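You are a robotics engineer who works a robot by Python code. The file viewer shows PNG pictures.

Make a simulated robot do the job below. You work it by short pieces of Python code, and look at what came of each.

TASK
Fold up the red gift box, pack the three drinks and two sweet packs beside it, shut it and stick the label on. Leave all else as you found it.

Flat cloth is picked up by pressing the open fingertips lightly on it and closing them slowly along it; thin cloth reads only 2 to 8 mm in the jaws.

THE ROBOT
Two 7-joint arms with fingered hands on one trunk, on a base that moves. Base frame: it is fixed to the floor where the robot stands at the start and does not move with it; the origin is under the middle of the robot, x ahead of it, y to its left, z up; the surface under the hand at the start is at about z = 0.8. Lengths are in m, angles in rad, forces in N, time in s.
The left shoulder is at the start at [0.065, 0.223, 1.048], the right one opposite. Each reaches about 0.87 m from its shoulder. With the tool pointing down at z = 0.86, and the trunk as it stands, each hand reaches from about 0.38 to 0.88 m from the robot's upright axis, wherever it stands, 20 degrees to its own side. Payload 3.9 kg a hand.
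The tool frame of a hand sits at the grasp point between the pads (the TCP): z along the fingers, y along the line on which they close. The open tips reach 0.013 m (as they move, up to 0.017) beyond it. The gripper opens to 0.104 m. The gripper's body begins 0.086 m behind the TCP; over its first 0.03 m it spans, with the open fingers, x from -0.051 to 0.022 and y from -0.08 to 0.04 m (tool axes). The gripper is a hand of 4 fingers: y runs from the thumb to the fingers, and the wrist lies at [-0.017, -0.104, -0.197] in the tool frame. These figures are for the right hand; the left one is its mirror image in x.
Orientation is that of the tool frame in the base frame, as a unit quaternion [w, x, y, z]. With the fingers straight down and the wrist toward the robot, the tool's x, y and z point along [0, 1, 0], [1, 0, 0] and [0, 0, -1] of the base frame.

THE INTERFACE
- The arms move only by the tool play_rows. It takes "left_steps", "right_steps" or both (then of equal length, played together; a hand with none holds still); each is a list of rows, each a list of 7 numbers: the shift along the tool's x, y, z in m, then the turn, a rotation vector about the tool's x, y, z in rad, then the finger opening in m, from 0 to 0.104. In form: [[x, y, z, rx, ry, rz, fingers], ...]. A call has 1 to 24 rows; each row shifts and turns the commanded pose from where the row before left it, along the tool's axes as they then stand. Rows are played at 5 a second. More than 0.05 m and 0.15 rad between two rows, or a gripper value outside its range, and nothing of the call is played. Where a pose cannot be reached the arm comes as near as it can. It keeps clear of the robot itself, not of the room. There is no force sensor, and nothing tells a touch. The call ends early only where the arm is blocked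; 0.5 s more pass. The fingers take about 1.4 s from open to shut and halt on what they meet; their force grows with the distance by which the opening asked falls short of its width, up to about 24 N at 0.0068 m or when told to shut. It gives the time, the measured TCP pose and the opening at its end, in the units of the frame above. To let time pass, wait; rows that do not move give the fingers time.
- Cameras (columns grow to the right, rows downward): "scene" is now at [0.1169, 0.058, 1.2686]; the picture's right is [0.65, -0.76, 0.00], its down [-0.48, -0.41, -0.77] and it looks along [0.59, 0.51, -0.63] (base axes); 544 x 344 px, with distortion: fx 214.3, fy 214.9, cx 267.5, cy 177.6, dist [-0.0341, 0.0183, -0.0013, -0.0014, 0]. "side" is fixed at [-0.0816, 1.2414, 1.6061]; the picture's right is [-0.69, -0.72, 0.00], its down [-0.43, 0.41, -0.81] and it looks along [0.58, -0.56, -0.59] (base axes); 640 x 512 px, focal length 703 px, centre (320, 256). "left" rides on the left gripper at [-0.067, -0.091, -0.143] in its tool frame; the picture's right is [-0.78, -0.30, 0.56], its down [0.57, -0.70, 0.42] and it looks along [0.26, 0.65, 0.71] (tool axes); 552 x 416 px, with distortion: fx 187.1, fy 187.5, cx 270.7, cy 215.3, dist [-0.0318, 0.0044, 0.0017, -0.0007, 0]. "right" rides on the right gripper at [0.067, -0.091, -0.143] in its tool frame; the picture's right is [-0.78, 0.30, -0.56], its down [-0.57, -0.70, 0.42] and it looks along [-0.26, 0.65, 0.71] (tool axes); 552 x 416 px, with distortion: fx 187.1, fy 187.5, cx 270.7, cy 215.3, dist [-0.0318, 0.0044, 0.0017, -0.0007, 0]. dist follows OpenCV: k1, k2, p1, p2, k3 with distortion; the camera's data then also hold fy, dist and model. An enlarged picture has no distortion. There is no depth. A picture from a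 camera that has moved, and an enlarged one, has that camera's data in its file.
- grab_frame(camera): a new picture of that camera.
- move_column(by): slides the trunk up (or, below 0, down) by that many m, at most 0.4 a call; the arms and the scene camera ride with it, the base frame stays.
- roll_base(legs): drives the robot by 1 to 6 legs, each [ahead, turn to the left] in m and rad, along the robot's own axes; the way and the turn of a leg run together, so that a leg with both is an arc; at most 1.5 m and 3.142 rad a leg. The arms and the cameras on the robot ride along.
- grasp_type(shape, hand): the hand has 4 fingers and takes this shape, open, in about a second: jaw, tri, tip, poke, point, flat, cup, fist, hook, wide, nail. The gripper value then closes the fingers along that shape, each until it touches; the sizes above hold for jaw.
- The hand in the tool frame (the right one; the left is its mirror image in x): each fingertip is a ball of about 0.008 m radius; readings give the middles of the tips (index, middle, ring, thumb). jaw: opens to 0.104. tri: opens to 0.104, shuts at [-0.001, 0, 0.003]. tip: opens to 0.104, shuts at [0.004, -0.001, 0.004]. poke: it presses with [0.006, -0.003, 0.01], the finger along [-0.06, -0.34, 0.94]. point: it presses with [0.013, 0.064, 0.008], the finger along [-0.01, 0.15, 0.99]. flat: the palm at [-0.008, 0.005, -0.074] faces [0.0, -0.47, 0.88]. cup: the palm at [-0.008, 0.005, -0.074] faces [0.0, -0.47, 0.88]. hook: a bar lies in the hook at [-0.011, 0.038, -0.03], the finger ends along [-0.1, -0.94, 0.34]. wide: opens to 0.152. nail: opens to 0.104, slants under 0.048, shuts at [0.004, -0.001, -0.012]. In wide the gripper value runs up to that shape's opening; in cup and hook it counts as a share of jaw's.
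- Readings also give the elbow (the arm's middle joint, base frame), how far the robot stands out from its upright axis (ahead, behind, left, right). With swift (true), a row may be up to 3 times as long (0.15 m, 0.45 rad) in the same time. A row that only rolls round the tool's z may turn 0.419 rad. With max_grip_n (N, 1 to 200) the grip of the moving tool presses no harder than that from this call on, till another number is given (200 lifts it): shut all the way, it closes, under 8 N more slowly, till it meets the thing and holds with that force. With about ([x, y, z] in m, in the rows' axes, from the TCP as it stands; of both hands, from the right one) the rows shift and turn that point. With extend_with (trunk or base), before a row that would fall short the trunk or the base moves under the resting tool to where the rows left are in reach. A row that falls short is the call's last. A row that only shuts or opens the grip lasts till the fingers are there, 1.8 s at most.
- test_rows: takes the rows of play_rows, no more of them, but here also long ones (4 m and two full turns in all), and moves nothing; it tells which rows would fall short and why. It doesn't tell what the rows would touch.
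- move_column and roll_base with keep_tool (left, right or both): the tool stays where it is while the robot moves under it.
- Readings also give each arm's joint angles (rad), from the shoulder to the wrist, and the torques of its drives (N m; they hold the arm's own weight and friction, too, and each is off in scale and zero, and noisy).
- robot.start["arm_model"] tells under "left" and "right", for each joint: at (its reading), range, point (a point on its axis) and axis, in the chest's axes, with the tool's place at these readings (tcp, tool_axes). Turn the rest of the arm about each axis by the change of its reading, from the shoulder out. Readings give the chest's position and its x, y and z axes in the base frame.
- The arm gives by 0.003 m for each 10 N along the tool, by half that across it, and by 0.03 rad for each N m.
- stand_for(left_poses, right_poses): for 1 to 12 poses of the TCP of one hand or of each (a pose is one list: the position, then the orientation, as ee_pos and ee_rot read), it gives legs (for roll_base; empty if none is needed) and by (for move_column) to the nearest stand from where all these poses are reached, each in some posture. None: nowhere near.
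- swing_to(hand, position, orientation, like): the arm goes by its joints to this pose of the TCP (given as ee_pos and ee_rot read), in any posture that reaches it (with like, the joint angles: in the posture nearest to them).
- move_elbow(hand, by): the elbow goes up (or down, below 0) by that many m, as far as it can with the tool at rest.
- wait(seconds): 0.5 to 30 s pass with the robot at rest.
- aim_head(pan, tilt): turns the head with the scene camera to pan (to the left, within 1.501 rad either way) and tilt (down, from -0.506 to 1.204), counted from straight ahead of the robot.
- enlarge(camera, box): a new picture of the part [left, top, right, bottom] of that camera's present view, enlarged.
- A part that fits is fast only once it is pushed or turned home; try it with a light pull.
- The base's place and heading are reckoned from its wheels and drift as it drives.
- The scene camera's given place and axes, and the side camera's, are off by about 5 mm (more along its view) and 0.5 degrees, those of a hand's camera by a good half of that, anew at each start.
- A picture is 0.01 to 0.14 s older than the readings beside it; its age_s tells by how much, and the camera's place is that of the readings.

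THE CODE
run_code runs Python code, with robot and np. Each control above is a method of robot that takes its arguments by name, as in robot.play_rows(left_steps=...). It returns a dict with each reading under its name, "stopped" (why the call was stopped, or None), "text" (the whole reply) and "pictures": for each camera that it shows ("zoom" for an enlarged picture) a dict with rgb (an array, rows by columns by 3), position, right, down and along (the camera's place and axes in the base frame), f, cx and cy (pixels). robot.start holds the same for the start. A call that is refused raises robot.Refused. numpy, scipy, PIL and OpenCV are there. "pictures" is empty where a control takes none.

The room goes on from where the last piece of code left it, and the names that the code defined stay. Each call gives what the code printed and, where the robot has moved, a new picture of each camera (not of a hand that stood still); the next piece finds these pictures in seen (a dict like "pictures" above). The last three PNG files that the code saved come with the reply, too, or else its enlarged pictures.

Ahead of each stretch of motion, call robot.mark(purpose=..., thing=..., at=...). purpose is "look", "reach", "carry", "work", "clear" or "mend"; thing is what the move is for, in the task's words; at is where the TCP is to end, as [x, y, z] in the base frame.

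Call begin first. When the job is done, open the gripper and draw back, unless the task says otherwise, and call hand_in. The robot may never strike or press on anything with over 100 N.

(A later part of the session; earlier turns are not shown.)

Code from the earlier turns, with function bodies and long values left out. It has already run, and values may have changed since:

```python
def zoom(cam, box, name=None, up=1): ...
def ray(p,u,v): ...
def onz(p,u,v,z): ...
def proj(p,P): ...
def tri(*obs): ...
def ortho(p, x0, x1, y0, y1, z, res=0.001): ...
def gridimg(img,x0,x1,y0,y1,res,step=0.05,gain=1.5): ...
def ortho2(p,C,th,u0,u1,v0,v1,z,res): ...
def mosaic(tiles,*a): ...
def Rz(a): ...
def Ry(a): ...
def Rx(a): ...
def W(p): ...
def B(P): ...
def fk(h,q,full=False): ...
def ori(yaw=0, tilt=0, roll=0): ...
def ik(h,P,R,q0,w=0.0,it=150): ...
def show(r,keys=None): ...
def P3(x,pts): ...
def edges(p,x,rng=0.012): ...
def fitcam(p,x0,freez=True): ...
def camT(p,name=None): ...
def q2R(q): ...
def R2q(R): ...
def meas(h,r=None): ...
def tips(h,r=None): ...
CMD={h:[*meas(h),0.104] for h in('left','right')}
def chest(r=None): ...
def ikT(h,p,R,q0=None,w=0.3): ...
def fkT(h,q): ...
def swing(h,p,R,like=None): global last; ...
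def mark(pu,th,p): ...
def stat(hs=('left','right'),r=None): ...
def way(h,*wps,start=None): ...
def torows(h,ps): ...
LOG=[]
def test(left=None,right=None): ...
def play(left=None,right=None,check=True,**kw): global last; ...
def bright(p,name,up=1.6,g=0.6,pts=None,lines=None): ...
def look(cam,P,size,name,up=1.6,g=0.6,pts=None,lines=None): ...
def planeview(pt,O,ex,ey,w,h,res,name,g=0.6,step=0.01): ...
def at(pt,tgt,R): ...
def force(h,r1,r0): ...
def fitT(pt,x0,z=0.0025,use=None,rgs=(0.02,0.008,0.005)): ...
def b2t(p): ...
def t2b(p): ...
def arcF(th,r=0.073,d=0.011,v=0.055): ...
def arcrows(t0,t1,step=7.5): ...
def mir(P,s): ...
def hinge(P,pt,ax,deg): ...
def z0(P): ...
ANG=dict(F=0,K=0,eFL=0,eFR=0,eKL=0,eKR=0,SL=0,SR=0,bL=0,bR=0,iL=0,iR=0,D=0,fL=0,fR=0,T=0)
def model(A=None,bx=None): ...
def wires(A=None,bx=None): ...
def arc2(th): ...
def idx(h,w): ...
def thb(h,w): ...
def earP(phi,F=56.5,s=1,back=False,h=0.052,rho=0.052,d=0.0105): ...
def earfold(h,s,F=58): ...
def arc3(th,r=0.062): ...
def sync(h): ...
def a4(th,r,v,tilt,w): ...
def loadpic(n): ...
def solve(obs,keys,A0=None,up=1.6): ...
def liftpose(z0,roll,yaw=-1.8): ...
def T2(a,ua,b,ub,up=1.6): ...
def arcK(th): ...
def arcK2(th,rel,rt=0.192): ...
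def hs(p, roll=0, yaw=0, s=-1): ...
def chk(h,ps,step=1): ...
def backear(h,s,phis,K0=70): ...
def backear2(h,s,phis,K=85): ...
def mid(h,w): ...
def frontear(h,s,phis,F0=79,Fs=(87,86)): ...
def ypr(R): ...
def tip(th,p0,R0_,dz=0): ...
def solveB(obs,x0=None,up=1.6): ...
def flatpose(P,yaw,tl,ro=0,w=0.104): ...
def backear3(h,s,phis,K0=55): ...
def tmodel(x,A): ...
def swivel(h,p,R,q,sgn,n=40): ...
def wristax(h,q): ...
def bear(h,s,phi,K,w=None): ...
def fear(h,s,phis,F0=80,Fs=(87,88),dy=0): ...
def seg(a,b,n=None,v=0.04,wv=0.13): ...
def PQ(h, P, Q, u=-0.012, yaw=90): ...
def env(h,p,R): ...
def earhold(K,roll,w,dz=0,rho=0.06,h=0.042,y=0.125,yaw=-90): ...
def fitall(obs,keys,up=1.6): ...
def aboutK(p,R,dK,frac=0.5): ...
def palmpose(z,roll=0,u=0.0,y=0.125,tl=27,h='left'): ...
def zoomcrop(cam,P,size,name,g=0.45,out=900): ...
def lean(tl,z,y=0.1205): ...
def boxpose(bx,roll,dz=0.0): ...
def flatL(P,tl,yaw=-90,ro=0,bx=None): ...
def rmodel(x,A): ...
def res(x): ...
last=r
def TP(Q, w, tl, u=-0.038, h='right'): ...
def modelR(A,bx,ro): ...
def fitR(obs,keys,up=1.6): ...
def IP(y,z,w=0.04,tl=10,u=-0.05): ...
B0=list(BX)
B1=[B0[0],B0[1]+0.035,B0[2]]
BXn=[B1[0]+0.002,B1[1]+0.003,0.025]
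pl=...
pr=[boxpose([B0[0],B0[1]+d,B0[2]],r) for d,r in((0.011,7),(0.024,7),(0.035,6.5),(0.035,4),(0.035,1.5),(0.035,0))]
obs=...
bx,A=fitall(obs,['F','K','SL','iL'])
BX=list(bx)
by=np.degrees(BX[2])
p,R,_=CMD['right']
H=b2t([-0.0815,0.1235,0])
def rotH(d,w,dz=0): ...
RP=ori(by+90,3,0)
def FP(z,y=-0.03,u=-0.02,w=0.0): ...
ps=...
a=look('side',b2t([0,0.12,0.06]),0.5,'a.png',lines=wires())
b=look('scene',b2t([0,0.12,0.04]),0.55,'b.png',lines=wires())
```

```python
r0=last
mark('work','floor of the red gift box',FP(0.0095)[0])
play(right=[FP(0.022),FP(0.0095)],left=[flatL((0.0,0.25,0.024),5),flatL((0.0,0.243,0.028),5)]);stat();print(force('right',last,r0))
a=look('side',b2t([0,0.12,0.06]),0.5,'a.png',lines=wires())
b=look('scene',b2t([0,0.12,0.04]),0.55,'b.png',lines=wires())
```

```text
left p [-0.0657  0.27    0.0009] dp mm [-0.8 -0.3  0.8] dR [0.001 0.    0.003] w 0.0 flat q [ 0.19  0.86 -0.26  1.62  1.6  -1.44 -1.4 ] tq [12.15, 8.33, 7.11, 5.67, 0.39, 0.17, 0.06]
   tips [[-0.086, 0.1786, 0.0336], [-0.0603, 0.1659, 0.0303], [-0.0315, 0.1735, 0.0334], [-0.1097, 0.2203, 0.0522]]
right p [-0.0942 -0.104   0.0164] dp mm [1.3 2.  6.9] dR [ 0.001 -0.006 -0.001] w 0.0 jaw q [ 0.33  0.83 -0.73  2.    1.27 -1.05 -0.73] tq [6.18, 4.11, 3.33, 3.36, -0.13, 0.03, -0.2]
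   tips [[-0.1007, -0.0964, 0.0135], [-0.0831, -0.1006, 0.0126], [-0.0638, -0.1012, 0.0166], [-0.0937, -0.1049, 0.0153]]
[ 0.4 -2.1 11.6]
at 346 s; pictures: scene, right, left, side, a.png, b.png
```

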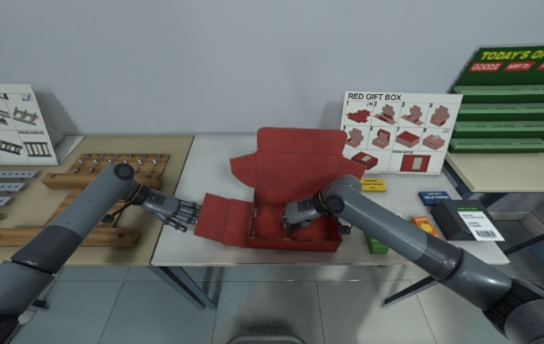

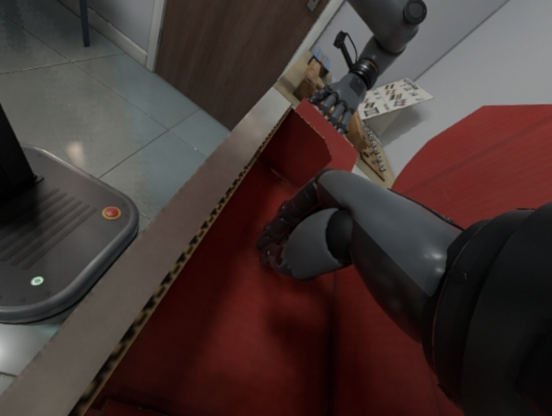

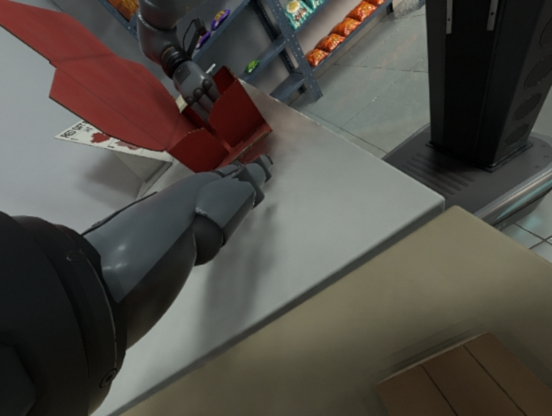

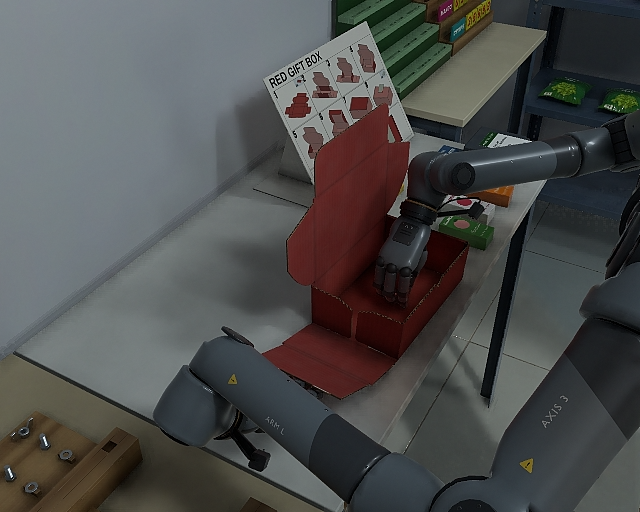

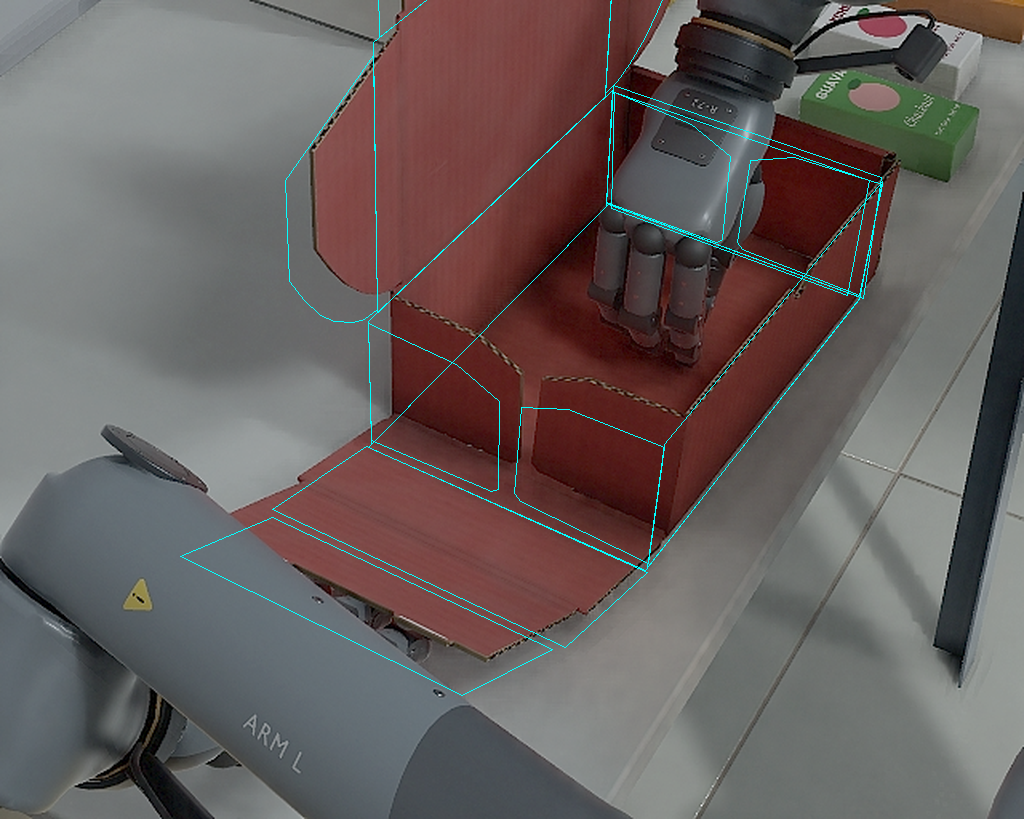

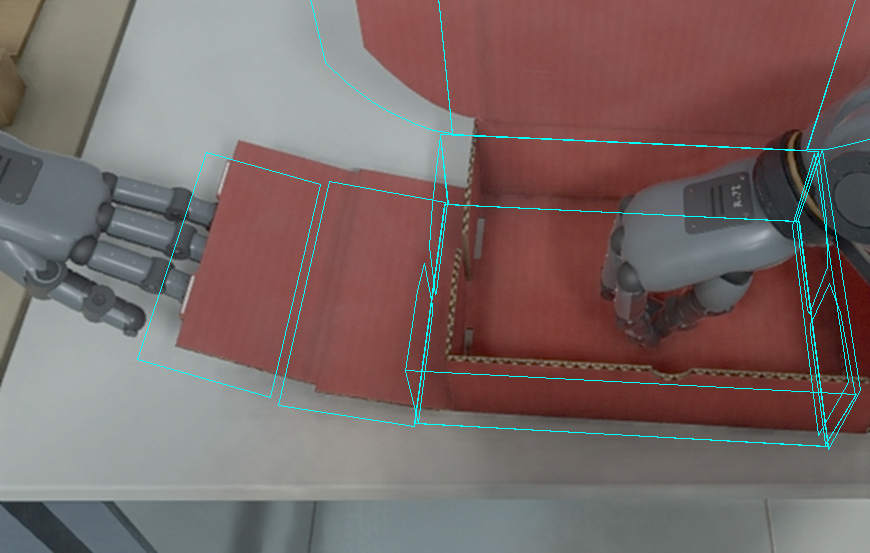

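```python
obs=[(a,'front',1,(684,414)),(a,'front',0,(665,533)),(a,'back',1,(393,293)),(a,'back',0,(393,415)),(a,'front',2,(897,160)),(a,'front',3,(875,275)),(a,'back',2,(633,66)),
(a,'outerL',2,(298,479)),(a,'outerL',1,(585,613)),(a,'innerL',1,(487,659)),(a,'earKL',3,(521,374)),(a,'earFL',3,(543,380)),(a,'flapL',6,(312,247)),(a,'flapL',7,(311,151))]
obs[-2]=(a,'flapL',6,(313,250))
ob2=[(b,'front',1,(448,357+11)),(b,'back',1,(475,121+11)),(b,'innerL',2,(239,141+11)),(b,'innerL',1,(177,345+11)),(b,'flapL',6,(364,47+11))]
bx,A=fitall(obs+ob2,['F','K','SL','iL','eFL','eKL','D','fL'])
bx,A=fitall(obs,['F','K','SL','iL','eFL','eKL'])
BX=list(bx);by=np.degrees(BX[2]);ANG.update(A)
a=look('side',b2t([0,0.12,0.12]),0.6,'a.png',lines=wires())
print([np.round(t2b(t),4) for t in tips('right')],[np.round(t2b(t),4) for t in tips('left')],by)
c=look('left',b2t([0.08,0.15,0.12]),0.35,'c.png',lines=wires())
b=look('scene',b2t([0.08,0.15,0.15]),0.45,'b.png',lines=wires())
```

```text
[-0.073  -0.1015 -0.0592] {'F': 87.5, 'K': 90.0, 'SL': 14.1, 'iL': 11.7, 'eFL': 89.7, 'eKL': 90.3, 'D': 1.1, 'fL': -1.1} [ 0.1 -0.6  1.   3.5 -1.   1.2  0.2  1.4  0.6 -0.5 -1.5  1.4 -2.1  3.9 -0.9 -0.7  1.5 -0.  -1.6  0.1  0.2  0.2 -1.  -1.  -0.6  0.7 -0.3  0.8  0.2  0.2  2.3
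  1.6  3.3 -0.3  2.1  1.5  2.1  0.9]
[-0.0731 -0.1024 -0.0609] {'F': 87.6, 'K': 89.4, 'SL': 13.4, 'iL': 12.9, 'eFL': 89.2, 'eKL': 89.5} [ 0.3 -1.7  1.5  2.5 -1.5 -0.5  1.   0.2  1.5 -1.1 -0.5  1.  -2.   2.9 -0.4 -0.3  1.4  0.7 -1.6 -0.5 -1.3 -1.3 -1.3 -1.2  2.2  0.3  0.4 -0.5]
[array([-0.0278,  0.0043,  0.0135]), array([-0.01  ,  0.0012,  0.0126]), array([0.0093, 0.0017, 0.0166]), array([-0.0203, -0.0037,  0.0153])] [array([-0.03  ,  0.2797,  0.0336]), array([-0.0035,  0.2686,  0.0303]), array([0.0247, 0.2779, 0.0334]), array([-0.0561,  0.3199,  0.0522])] -3.4920774206795038
at 346 s; pictures: a.png, c.png, b.png
```

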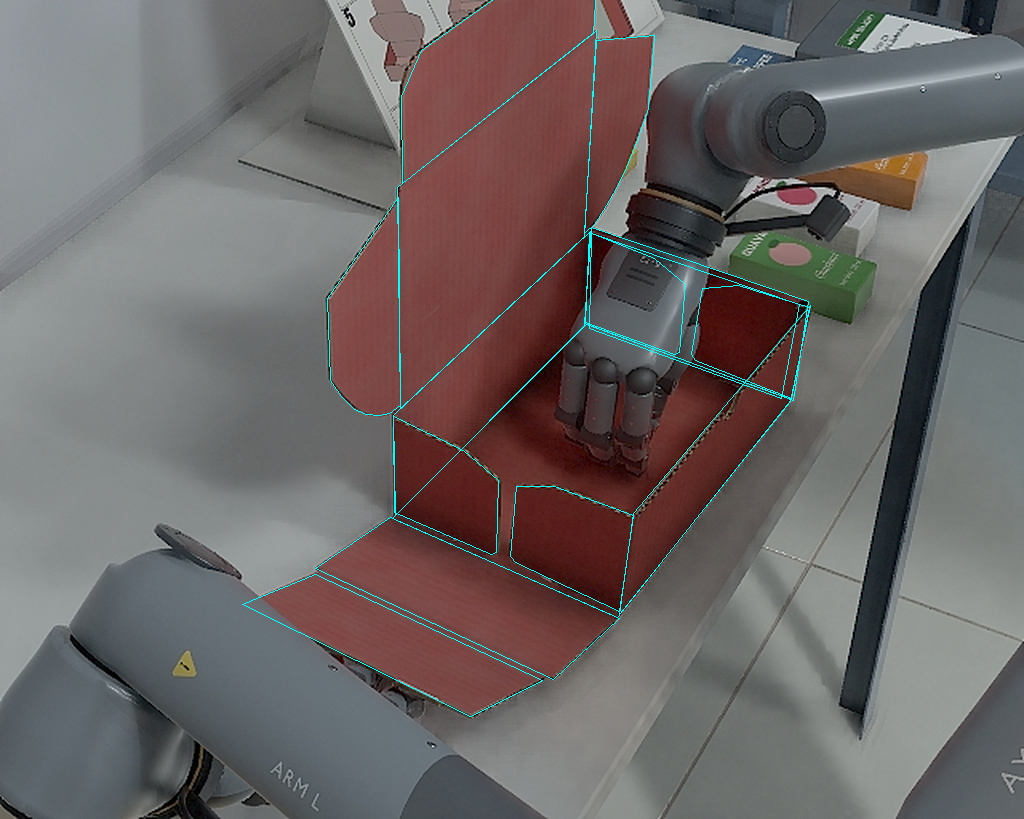

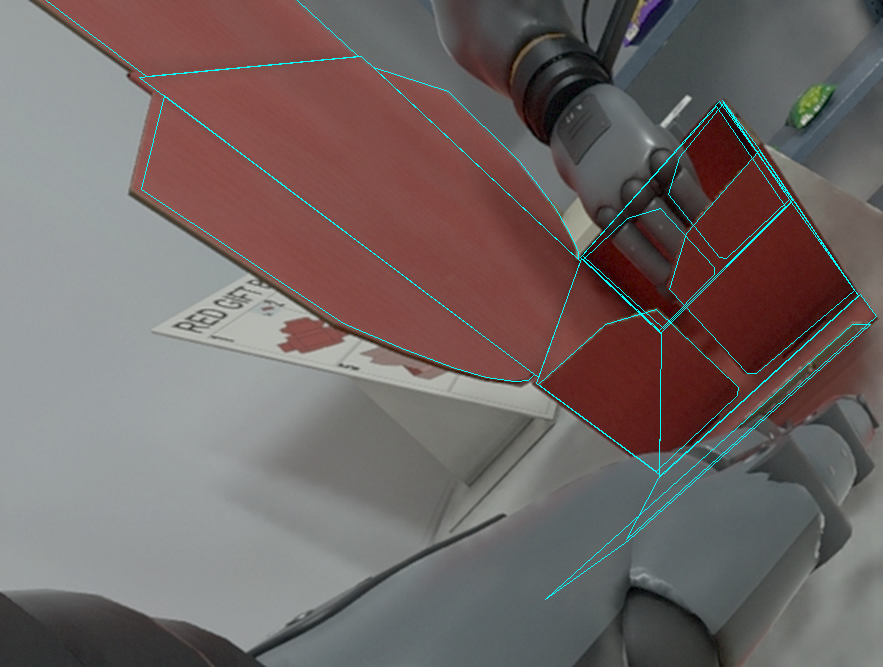

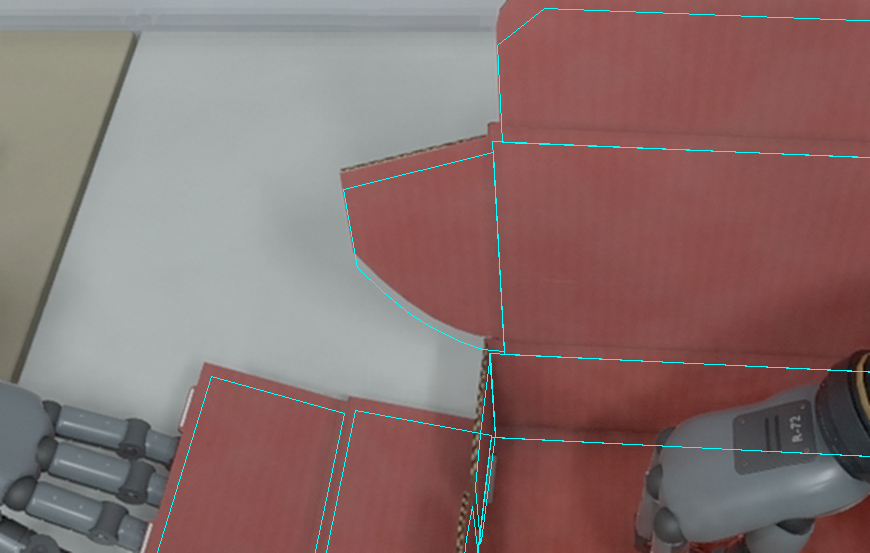

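```python
print(len(LOG))
for i in range(len(LOG)-45,len(LOG)-10):
    r=LOG[i];p,R=meas('right',r);t=tips('right',r);tl=tips('left',r)
    print(i,r['clock'],r['right_shape'],r['right_width'],np.round(p,3),ypr(R),'mid',np.round(t[1],3),'th',np.round(t[3],3),'| L',r['left_shape'],np.round(tl[1],3))
```

```text
101
56 244.3 jaw 0.0561 [-0.122 -0.101  0.015] [18.2 -0.3 -0. ] mid [-0.084 -0.099  0.012] th [-0.157 -0.113  0.013] | L jaw [0.073 0.134 0.052]
57 247.3 jaw 0.0575 [-0.122 -0.101  0.015] [18.2 -0.4 -0.1] mid [-0.085 -0.099  0.012] th [-0.157 -0.113  0.013] | L jaw [-0.198  0.142  0.033]
58 250.6 jaw 0.0652 [-0.126 -0.102  0.016] [17.9 -0.4 -0.1] mid [-0.085 -0.1    0.013] th [-0.166 -0.115  0.013] | L jaw [-0.1    0.1    0.043]
59 252.7 jaw 0.0662 [-0.126 -0.102  0.015] [17.9 -0.4 -0.5] mid [-0.085 -0.1    0.011] th [-0.166 -0.115  0.012] | L jaw [-0.13   0.062  0.043]
60 254.6 jaw 0.0649 [-0.127 -0.102  0.015] [17.9 -0.4 -0.5] mid [-0.085 -0.101  0.011] th [-0.167 -0.115  0.012] | L jaw [-0.106  0.125  0.044]
61 261.3 jaw 0.0653 [-0.126 -0.102  0.015] [18.  -0.3 -0.4] mid [-0.084 -0.101  0.011] th [-0.166 -0.115  0.012] | L jaw [-0.011  0.092  0.065]
62 263.0 jaw 0.0667 [-0.127 -0.102  0.015] [18.2 -0.4 -0.3] mid [-0.083 -0.099  0.011] th [-0.167 -0.115  0.013] | L jaw [-0.037  0.089  0.046]
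63 266.8 jaw 0.0589 [-0.057 -0.294  0.094] [93.9 40.4 -0.1] mid [-0.047 -0.263  0.115] th [-0.055 -0.321  0.067] | L jaw [-0.036  0.091  0.045]
64 268.9 jaw 0.059 [-0.065 -0.146  0.091] [93.4 37.8 -0.9] mid [-0.056 -0.117  0.108] th [-0.063 -0.174  0.064] | L jaw [-0.031  0.104  0.055]
65 271.4 jaw 0.0526 [-0.055 -0.274  0.079] [93.5 36.4 -0.1] mid [-0.046 -0.242  0.097] th [-0.053 -0.299  0.056] | L jaw [-0.035  0.095  0.045]
66 274.4 jaw 0.0564 [-0.057 -0.271  0.079] [93.7 36.2 -0. ] mid [-0.048 -0.239  0.098] th [-0.054 -0.3    0.055] | L jaw [-0.05   0.054  0.012]
67 276.9 jaw 0.0761 [-0.084 -0.123  0.099] [89.8 38.5 -0.4] mid [-0.074 -0.084  0.124] th [-0.085 -0.156  0.069] | L jaw [-0.049  0.042  0.011]
68 283.3 jaw 0.0697 [-0.08  -0.124  0.091] [89.8 37.8  0. ] mid [-0.068 -0.087  0.114] th [-0.079 -0.155  0.062] | L jaw [-0.032  0.108  0.048]
69 284.1 jaw 0.0697 [-0.08  -0.124  0.091] [89.8 37.8  0. ] mid [-0.068 -0.087  0.114] th [-0.079 -0.155  0.062] | L jaw [-0.04   0.107  0.042]
70 285.0 jaw 0.0688 [-0.08  -0.124  0.091] [89.8 37.8  0. ] mid [-0.069 -0.089  0.113] th [-0.08  -0.156  0.062] | L jaw [-0.046  0.108  0.033]
71 286.3 jaw 0.0394 [-0.077 -0.111  0.065] [90.7 14.5 -0.3] mid [-0.067 -0.083  0.069] th [-0.076 -0.134  0.056] | L jaw [-0.047  0.109  0.032]
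72 287.8 jaw 0.0426 [-0.076 -0.114  0.057] [92.3  2.  -1. ] mid [-0.066 -0.082  0.055] th [-0.075 -0.142  0.053] | L jaw [-0.048  0.111  0.033]
73 290.2 jaw 0.0528 [-0.074 -0.11   0.082] [92.1 31.9 -0. ] mid [-0.064 -0.078  0.097] th [-0.074 -0.139  0.06 ] | L jaw [-0.045  0.111  0.031]
74 291.4 jaw 0.0386 [-0.076 -0.122  0.075] [92.4 40.6 -0.5] mid [-0.066 -0.097  0.091] th [-0.076 -0.14   0.057] | L jaw [-0.045  0.111  0.031]
75 294.1 jaw 0.0395 [-0.076 -0.123  0.075] [92.2 40.6 -0.4] mid [-0.066 -0.097  0.091] th [-0.076 -0.14   0.057] | L jaw [-0.047  0.088  0.122]
76 296.4 jaw 0.0396 [-0.075 -0.123  0.074] [92.2 40.5 -0.4] mid [-0.065 -0.099  0.09 ] th [-0.076 -0.14   0.056] | L flat [-0.06   0.052  0.088]
77 297.2 jaw 0.0392 [-0.076 -0.123  0.073] [92.3 40.5 -0.5] mid [-0.066 -0.099  0.088] th [-0.075 -0.14   0.055] | L flat [-0.061  0.053  0.08 ]
78 297.9 jaw 0.0387 [-0.076 -0.122  0.073] [92.3 40.4 -0.5] mid [-0.065 -0.099  0.088] th [-0.075 -0.14   0.055] | L flat [-0.061  0.052  0.079]
79 298.7 jaw 0.0358 [-0.077 -0.123  0.071] [92.2 40.2 -0.3] mid [-0.067 -0.102  0.085] th [-0.076 -0.139  0.053] | L flat [-0.062  0.052  0.076]
80 300.9 jaw 0.0318 [-0.078 -0.113  0.051] [94.   6.8 -0.2] mid [-0.069 -0.089  0.05 ] th [-0.077 -0.137  0.045] | L flat [-0.062  0.052  0.076]
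81 302.7 jaw 0.0144 [-0.078 -0.121  0.045] [93.9  0.5  0. ] mid [-0.067 -0.106  0.043] th [-0.077 -0.128  0.045] | L flat [-0.061  0.052  0.076]
82 303.8 jaw 0.0145 [-0.076 -0.121  0.036] [93.9  0.8 -0.7] mid [-0.065 -0.107  0.035] th [-0.076 -0.128  0.036] | L flat [-0.065  0.053  0.075]
83 305.2 jaw 0.016 [-0.077 -0.118  0.022] [93.7 16.  -0.5] mid [-0.066 -0.105  0.025] th [-0.076 -0.127  0.018] | L flat [-0.063  0.053  0.077]
84 306.3 jaw 0.0159 [-0.077 -0.118  0.016] [93.7 15.7 -0.6] mid [-0.065 -0.106  0.018] th [-0.076 -0.129  0.013] | L flat [-0.063  0.053  0.074]
85 310.1 jaw 0.0138 [-0.079 -0.194  0.018] [89.5 25.1 -0.3] mid [-0.068 -0.18   0.02 ] th [-0.08  -0.201  0.015] | L flat [-0.06   0.276  0.034]
86 311.3 jaw 0.0138 [-0.079 -0.194  0.018] [89.5 25.1 -0.3] mid [-0.068 -0.18   0.02 ] th [-0.08  -0.201  0.015] | L flat [-0.056  0.197  0.019]
87 314.3 jaw 0.0924 [-0.077 -0.194  0.03 ] [89.1 -2.8 -0.1] mid [-0.066 -0.14   0.022] th [-0.078 -0.248  0.029] | L flat [-0.059  0.198  0.017]
88 315.5 jaw 0.0904 [-0.076 -0.18   0.016] [89.3 -0.9 -0.9] mid [-0.065 -0.125  0.014] th [-0.077 -0.238  0.015] | L flat [-0.059  0.197  0.021]
89 323.3 jaw 0.1025 [-0.102 -0.065  0.112] [89.3  2.1  0.1] mid [-0.091 -0.006  0.111] th [-0.102 -0.125  0.109] | L flat [-0.057  0.197  0.019]
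90 325.4 jaw 0.1021 [-0.102  0.051  0.026] [88.7 13.1 -0. ] mid [-0.09   0.109  0.037] th [-0.103 -0.007  0.012] | L flat [-0.058  0.198  0.018]
at 346 s; pictures: none, as the robot has not moved
```

```python
pR,RR,_=CMD['right'];piv=pR+RR@[0,0,0.004]
def Rlean(tl,dz=0):
    R=ori(ypr(RR)[0],tl,0);return (at([0,0,0.004],piv+[0,0,dz],R),R,0.0)
path=[((0.256,0.042),7),((0.245,0.062),11),((0.232,0.085),15),((0.221,0.101),19),((0.208,0.115),22)]
pl=way('left',*[flatL((-0.004,*P),t) for P,t in path])
mark('work','left side wall of the red gift box',pl[-1][0])
chk('left',pl)
pr=[Rlean(t) for t in (6,9,12,15,17)]
r0=last
play(left=pl,right=pr);stat();print(force('left',last,r0))
ANG.update(SL=52,iL=14)
a=look('side',b2t([0.02,0.14,0.1]),0.45,'a.png',lines=wires())
b=look('scene',b2t([0.03,0.15,0.1]),0.35,'b.png')
c=look('right',b2t([0.06,0.16,0.12]),0.25,'c.png')
```

```text
[-0.066  0.257  0.01 ] 0.104 [ 0.21  0.9  -0.3   1.64  1.68 -1.41 -1.4 ] 0.0 elb [-0.39  0.42  0.25] wr [-0.041  0.384  0.193] ring [-0.037  0.196  0.018] th [-0.062  0.317  0.001]
[-0.067  0.244  0.023] 0.104 [ 0.22  0.92 -0.3   1.65  1.76 -1.39 -1.4 ] 0.0 elb [-0.39  0.42  0.26] wr [-0.041  0.382  0.196] ring [-0.037  0.183  0.035] th [-0.063  0.303  0.009]
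[-0.068  0.228  0.039] 0.104 [ 0.21  0.93 -0.29  1.67  1.84 -1.39 -1.39] 0.0 elb [-0.39  0.42  0.26] wr [-0.042  0.378  0.202] ring [-0.038  0.168  0.055] th [-0.064  0.286  0.021]
[-0.069  0.213  0.049] 0.104 [ 0.21  0.91 -0.27  1.66  1.89 -1.39 -1.4 ] 0.0 elb [-0.39  0.42  0.25] wr [-0.042  0.375  0.201] ring [-0.039  0.155  0.068] th [-0.065  0.27   0.026]
[-0.069  0.198  0.058] 0.104 [ 0.21  0.89 -0.26  1.68  1.92 -1.39 -1.39] 0.0 elb [-0.39  0.42  0.25] wr [-0.042  0.367  0.201] ring [-0.04  0.14  0.08] th [-0.066  0.253  0.033]
left p [-0.0715  0.197   0.0619] dp mm [-2.  -0.6  4.1] dR [0.005 0.002 0.002] w 0.0 flat q [ 0.17  0.8  -0.17  1.69  1.83 -1.47 -1.36] tq [12.54, 6.61, 6.84, 5.71, 0.92, 0.24, 0.0]
   tips [[-0.0915, 0.1191, 0.1198], [-0.0654, 0.1063, 0.1187], [-0.037, 0.1136, 0.1202], [-0.1146, 0.1646, 0.126]]
right p [-0.0933 -0.1058  0.0147] dp mm [2.2 1.2 5.4] dR [ 0.003 -0.009 -0.006] w 0.0 jaw q [ 0.22  0.82 -0.6   1.93  1.56 -0.97 -1.03] tq [5.57, 4.54, 2.24, 3.4, -0.23, -0.24, -0.07]
   tips [[-0.0997, -0.0973, 0.0137], [-0.0821, -0.1017, 0.012], [-0.0629, -0.1033, 0.0161], [-0.0935, -0.1053, 0.0142]]
[-0.1  2.7  0.5]
at 348 s; pictures: scene, right, left, side, a.png, b.png, c.png
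```

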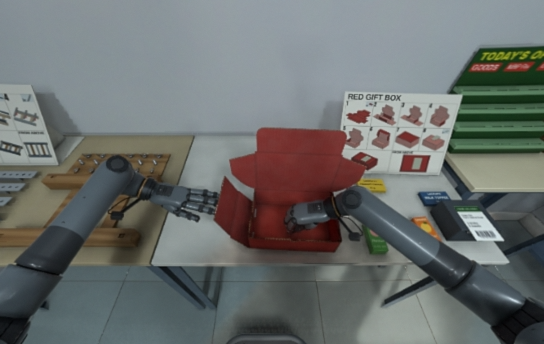

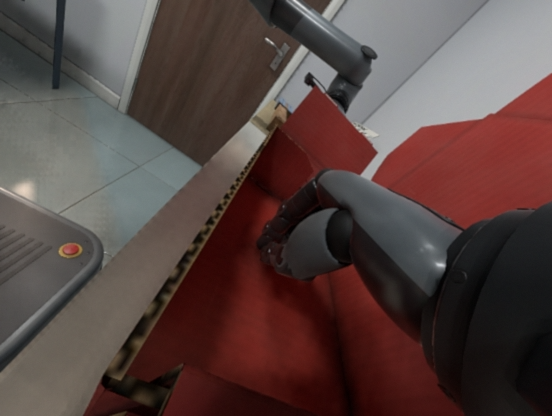

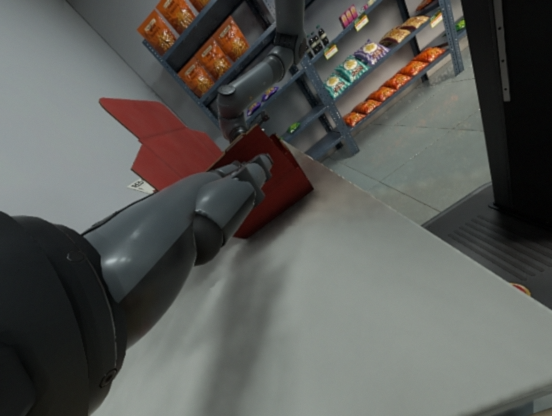

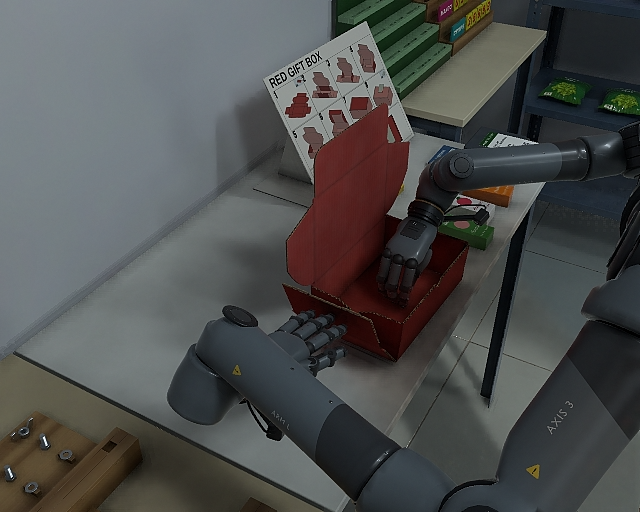

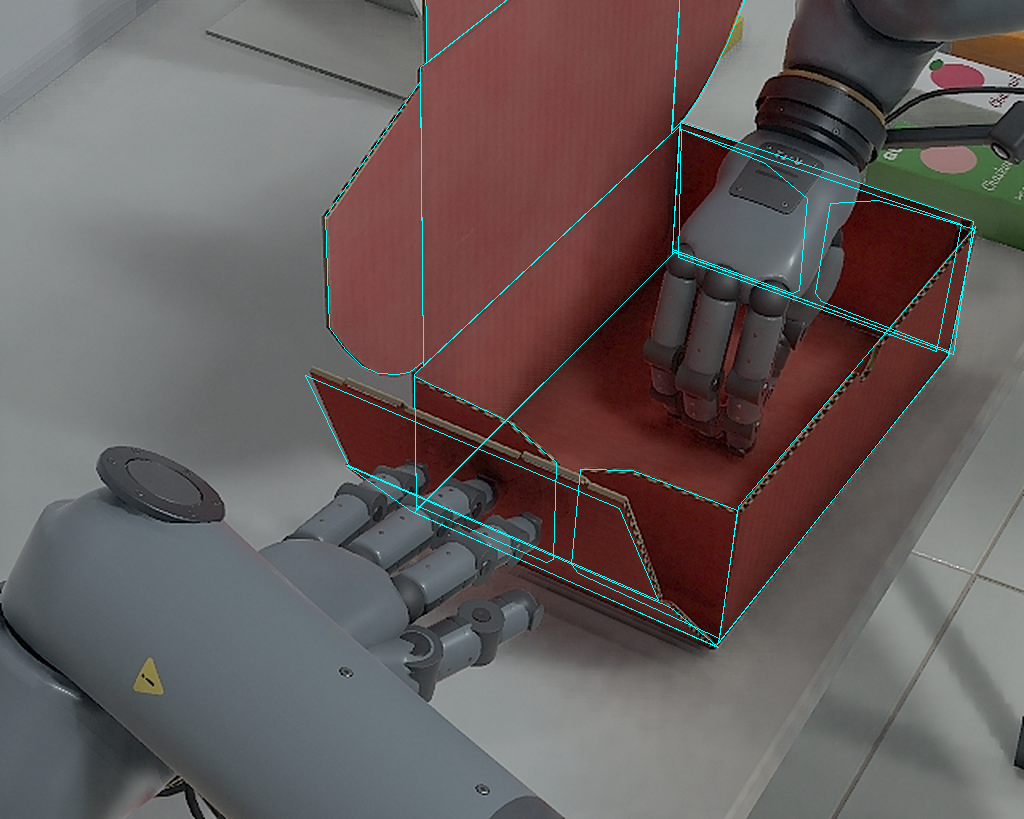

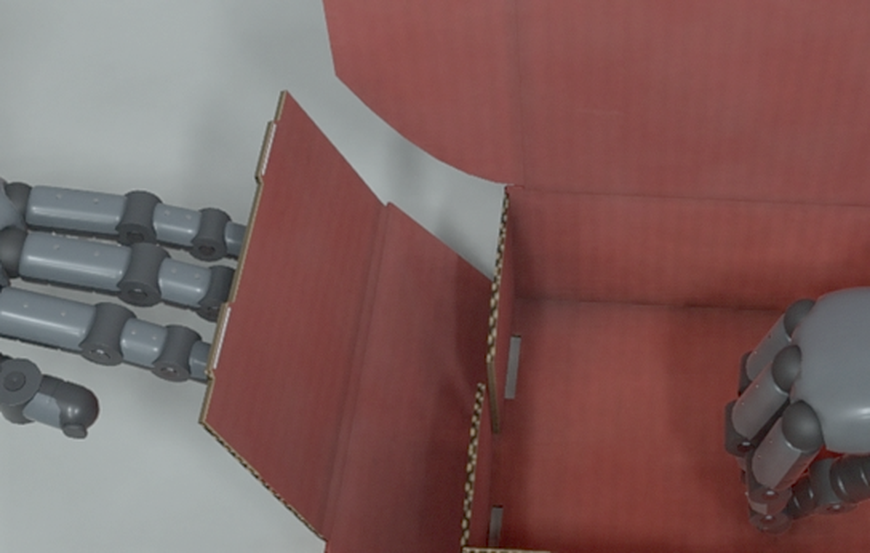

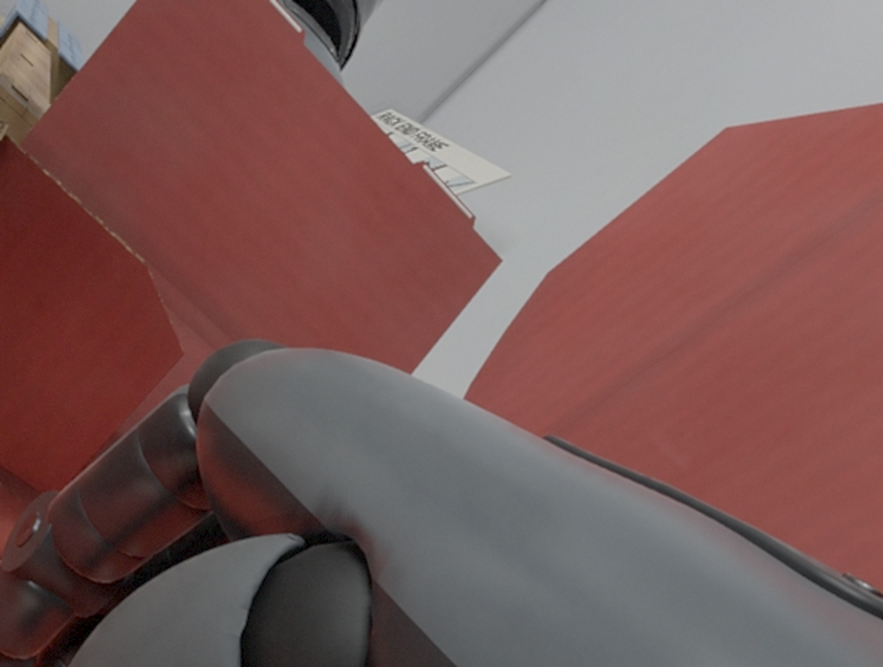

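```python
path=[((0.196,0.122),24),((0.184,0.129),26),((0.172,0.135),28),((0.160,0.140),30)]
pl=[flatL((-0.004,*P),t) for P,t in path]
mark('work','left side wall of the red gift box',pl[-1][0])
r0=last
play(left=pl);stat(['left']);print(force('left',last,r0))
ANG.update(SL=74,iL=15)
a=look('side',b2t([0.02,0.14,0.1]),0.45,'a.png',lines=wires())
b=look('scene',b2t([0.03,0.15,0.1]),0.35,'b.png')
c=look('right',b2t([0.06,0.16,0.12]),0.25,'c.png')
```

```text
left p [-0.0736  0.14    0.072 ] dp mm [-0.7 -0.8  1.4] dR [-0.001 -0.004  0.001] w 0.0 flat q [ 0.17  0.71 -0.18  1.72  1.87 -1.43 -1.34] tq [11.6, 5.45, 5.8, 6.05, 0.85, 0.25, 0.05]
   tips [[-0.0936, 0.0713, 0.1407], [-0.0673, 0.0578, 0.1427], [-0.0391, 0.0659, 0.1416], [-0.1166, 0.1173, 0.1403]]
[0.2 2.5 2.3]
at 349 s; pictures: scene, left, side, a.png, b.png, c.png
```

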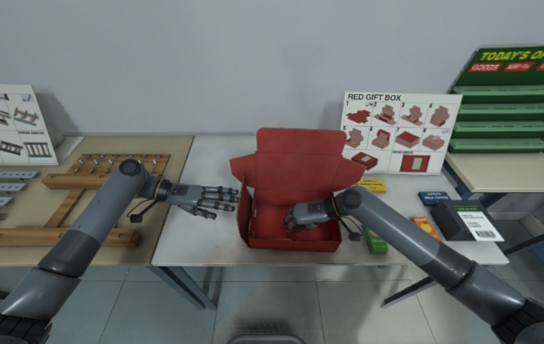

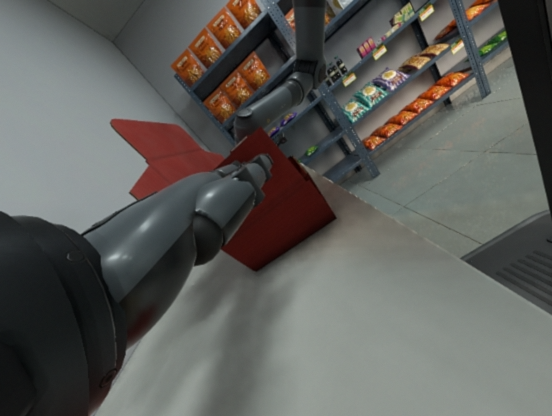

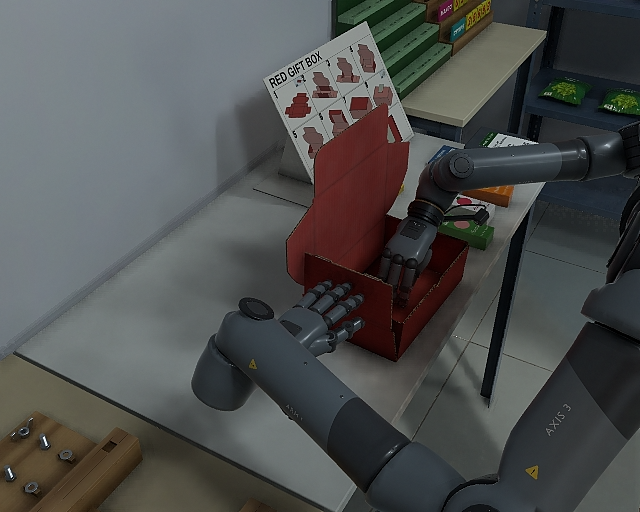

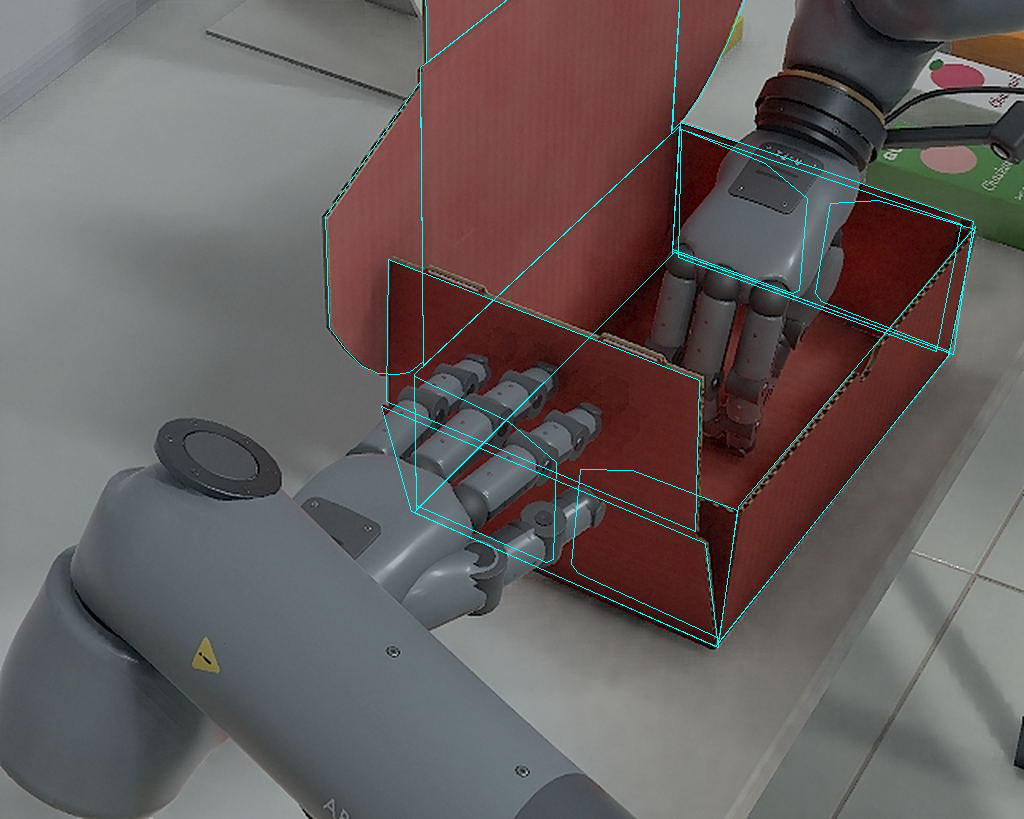

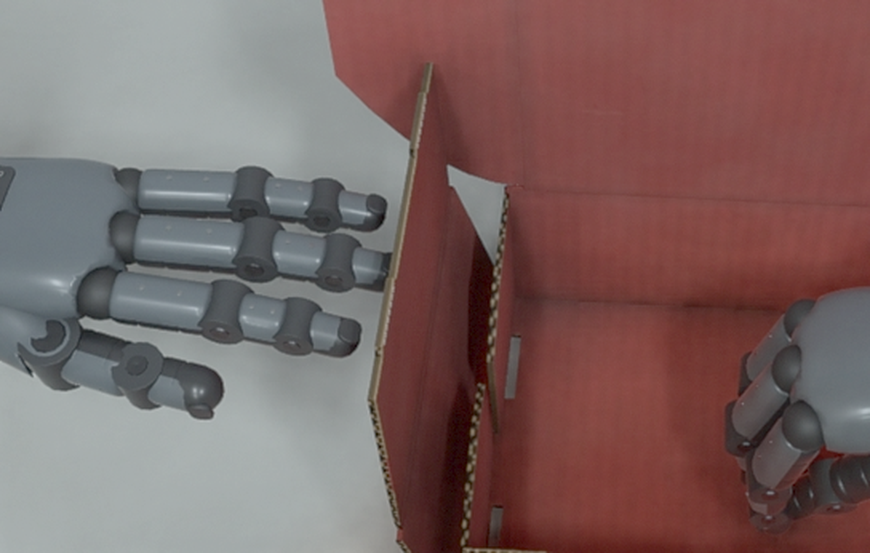

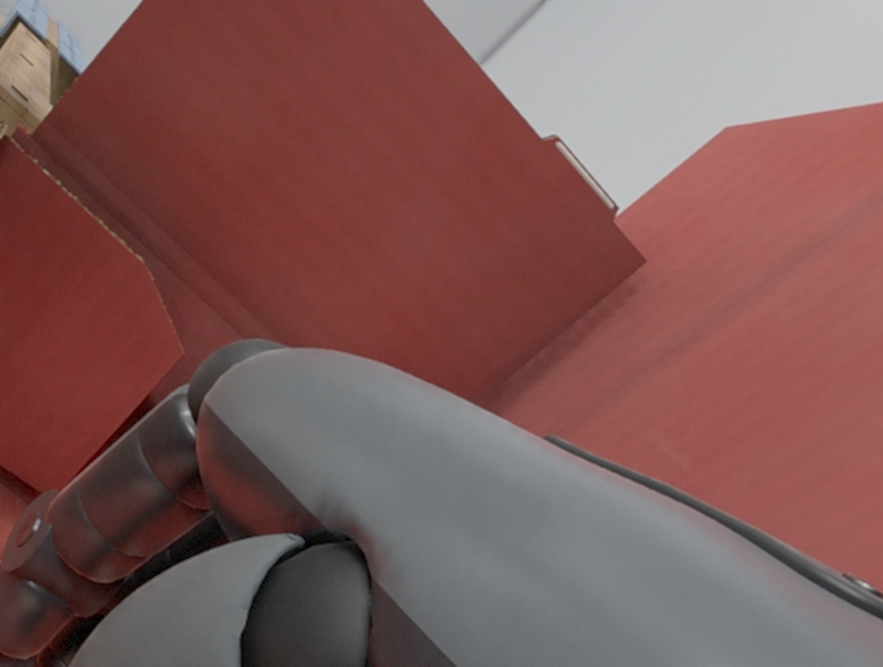

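```python
path=[((0.147,0.144),32),((0.133,0.148),34),((0.121,0.151),35)]
pl=[flatL((-0.004,*P),t) for P,t in path]
mark('work','left side wall of the red gift box',pl[-1][0])
play(left=pl)
last=robot.grasp_type(shape='jaw',hand='left');CMD['left'][2]=0.104
stat(['left']);print([np.round(t2b(t),4) for t in tips('left')])
ANG.update(SL=84,iL=12)
a=look('side',b2t([0.02,0.14,0.1]),0.45,'a.png',lines=wires())
b=look('scene',b2t([0.03,0.15,0.1]),0.35,'b.png')
```

```text
left p [-0.076   0.0948  0.0764] dp mm [-0.3 -0.7  1.7] dR [-0.001 -0.003  0.004] w 0.1 jaw q [ 0.17  0.63 -0.2   1.74  1.88 -1.38 -1.33] tq [12.17, 5.37, 5.13, 6.71, 0.68, 0.31, 0.08]
   tips [[-0.0928, 0.0433, 0.1102], [-0.0682, 0.0404, 0.1098], [-0.0439, 0.0415, 0.1142], [-0.0816, 0.1371, 0.0425]]
[array([-0.0285,  0.1442,  0.1102]), array([-0.0038,  0.1428,  0.1098]), array([0.0204, 0.1455, 0.1142]), array([-0.023 ,  0.2385,  0.0425])]
at 351 s; pictures: scene, left, side, a.png, b.png
```

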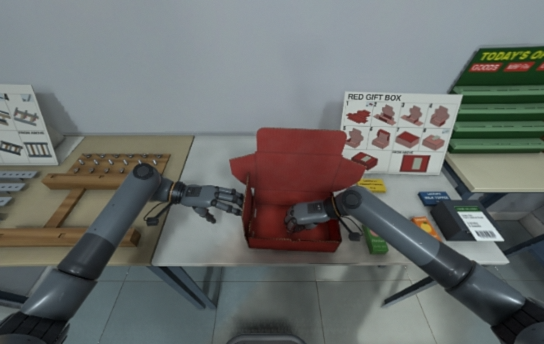

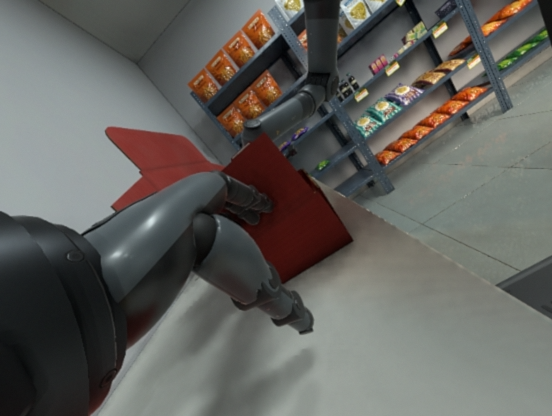

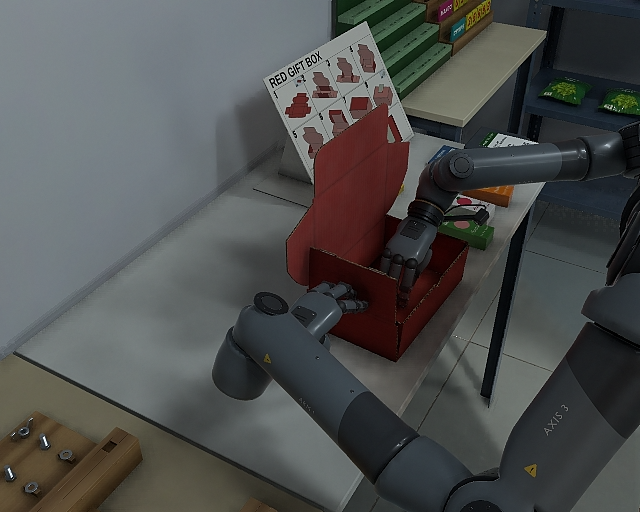

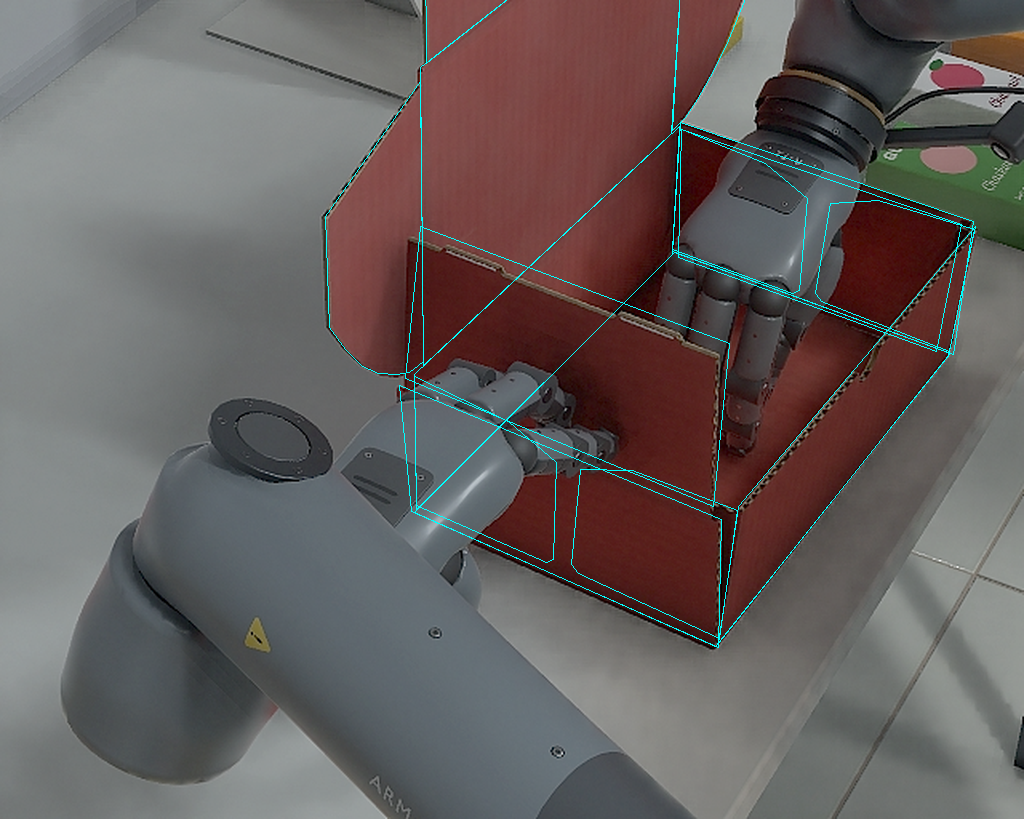

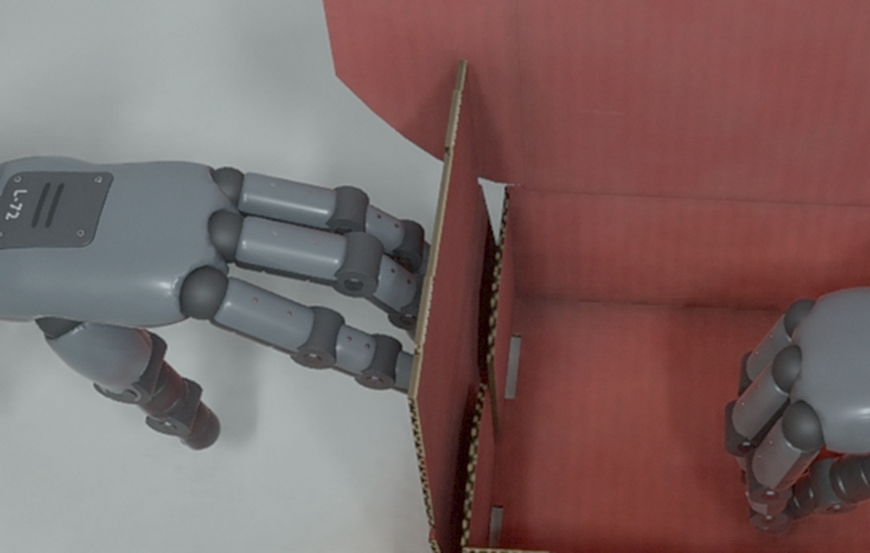

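```python
PQs=[((0.138,0.122),(0.228,0.055)),((0.128,0.132),(0.212,0.064)),((0.112,0.135),(0.192,0.068)),((0.097,0.13),(0.172,0.068)),((0.084,0.119),(0.155,0.064)),((0.075,0.105),(0.142,0.06)),((0.072,0.094),(0.139,0.056))]
pl=way('left',*[PQ('left',P,Q) for P,Q in PQs])
mark('work','left side wall of the red gift box',pl[-1][0])
r0=last
play(left=pl);stat();print(force('left',last,r0),[np.round(t2b(t),4) for t in tips('left')])
ANG.update(SL=90,bL=45,iL=47)
a=look('side',b2t([0.0,0.1,0.07]),0.35,'a.png',lines=wires())
b=look('scene',b2t([0.0,0.1,0.07]),0.35,'b.png')
c=look('right',b2t([0.0,0.1,0.06]),0.3,'c.png')
```

```text
left p [-0.0796  0.0043  0.0806] dp mm [-0.9 -0.8  3. ] dR [-0.001 -0.     0.002] w 0.0647 jaw q [ 0.25  0.57 -0.41  1.86  1.66 -1.2  -1.12] tq [11.45, 3.33, 4.25, 6.28, 0.31, 0.16, 0.05]
   tips [[-0.0916, -0.03, 0.0962], [-0.0714, -0.0362, 0.0988], [-0.049, -0.03, 0.0987], [-0.0775, 0.0384, 0.0575]]
right p [-0.0934 -0.1059  0.0146] dp mm [2.1 1.1 5.3] dR [ 0.001 -0.009 -0.004] w 0.0 jaw q [ 0.22  0.82 -0.59  1.93  1.56 -0.97 -1.03] tq [6.26, 3.91, 2.75, 3.05, -0.16, -0.08, -0.13]
   tips [[-0.0998, -0.0974, 0.0136], [-0.0822, -0.1017, 0.0119], [-0.063, -0.1033, 0.016], [-0.0935, -0.1041, 0.0142]]
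[-0.5  3.2  3.5] [array([-0.0228,  0.0711,  0.0962]), array([-0.0023,  0.0662,  0.0988]), array([0.0197, 0.0737, 0.0987]), array([-0.013 ,  0.1403,  0.0575])]
at 353 s; pictures: scene, left, side, a.png, b.png, c.png
```

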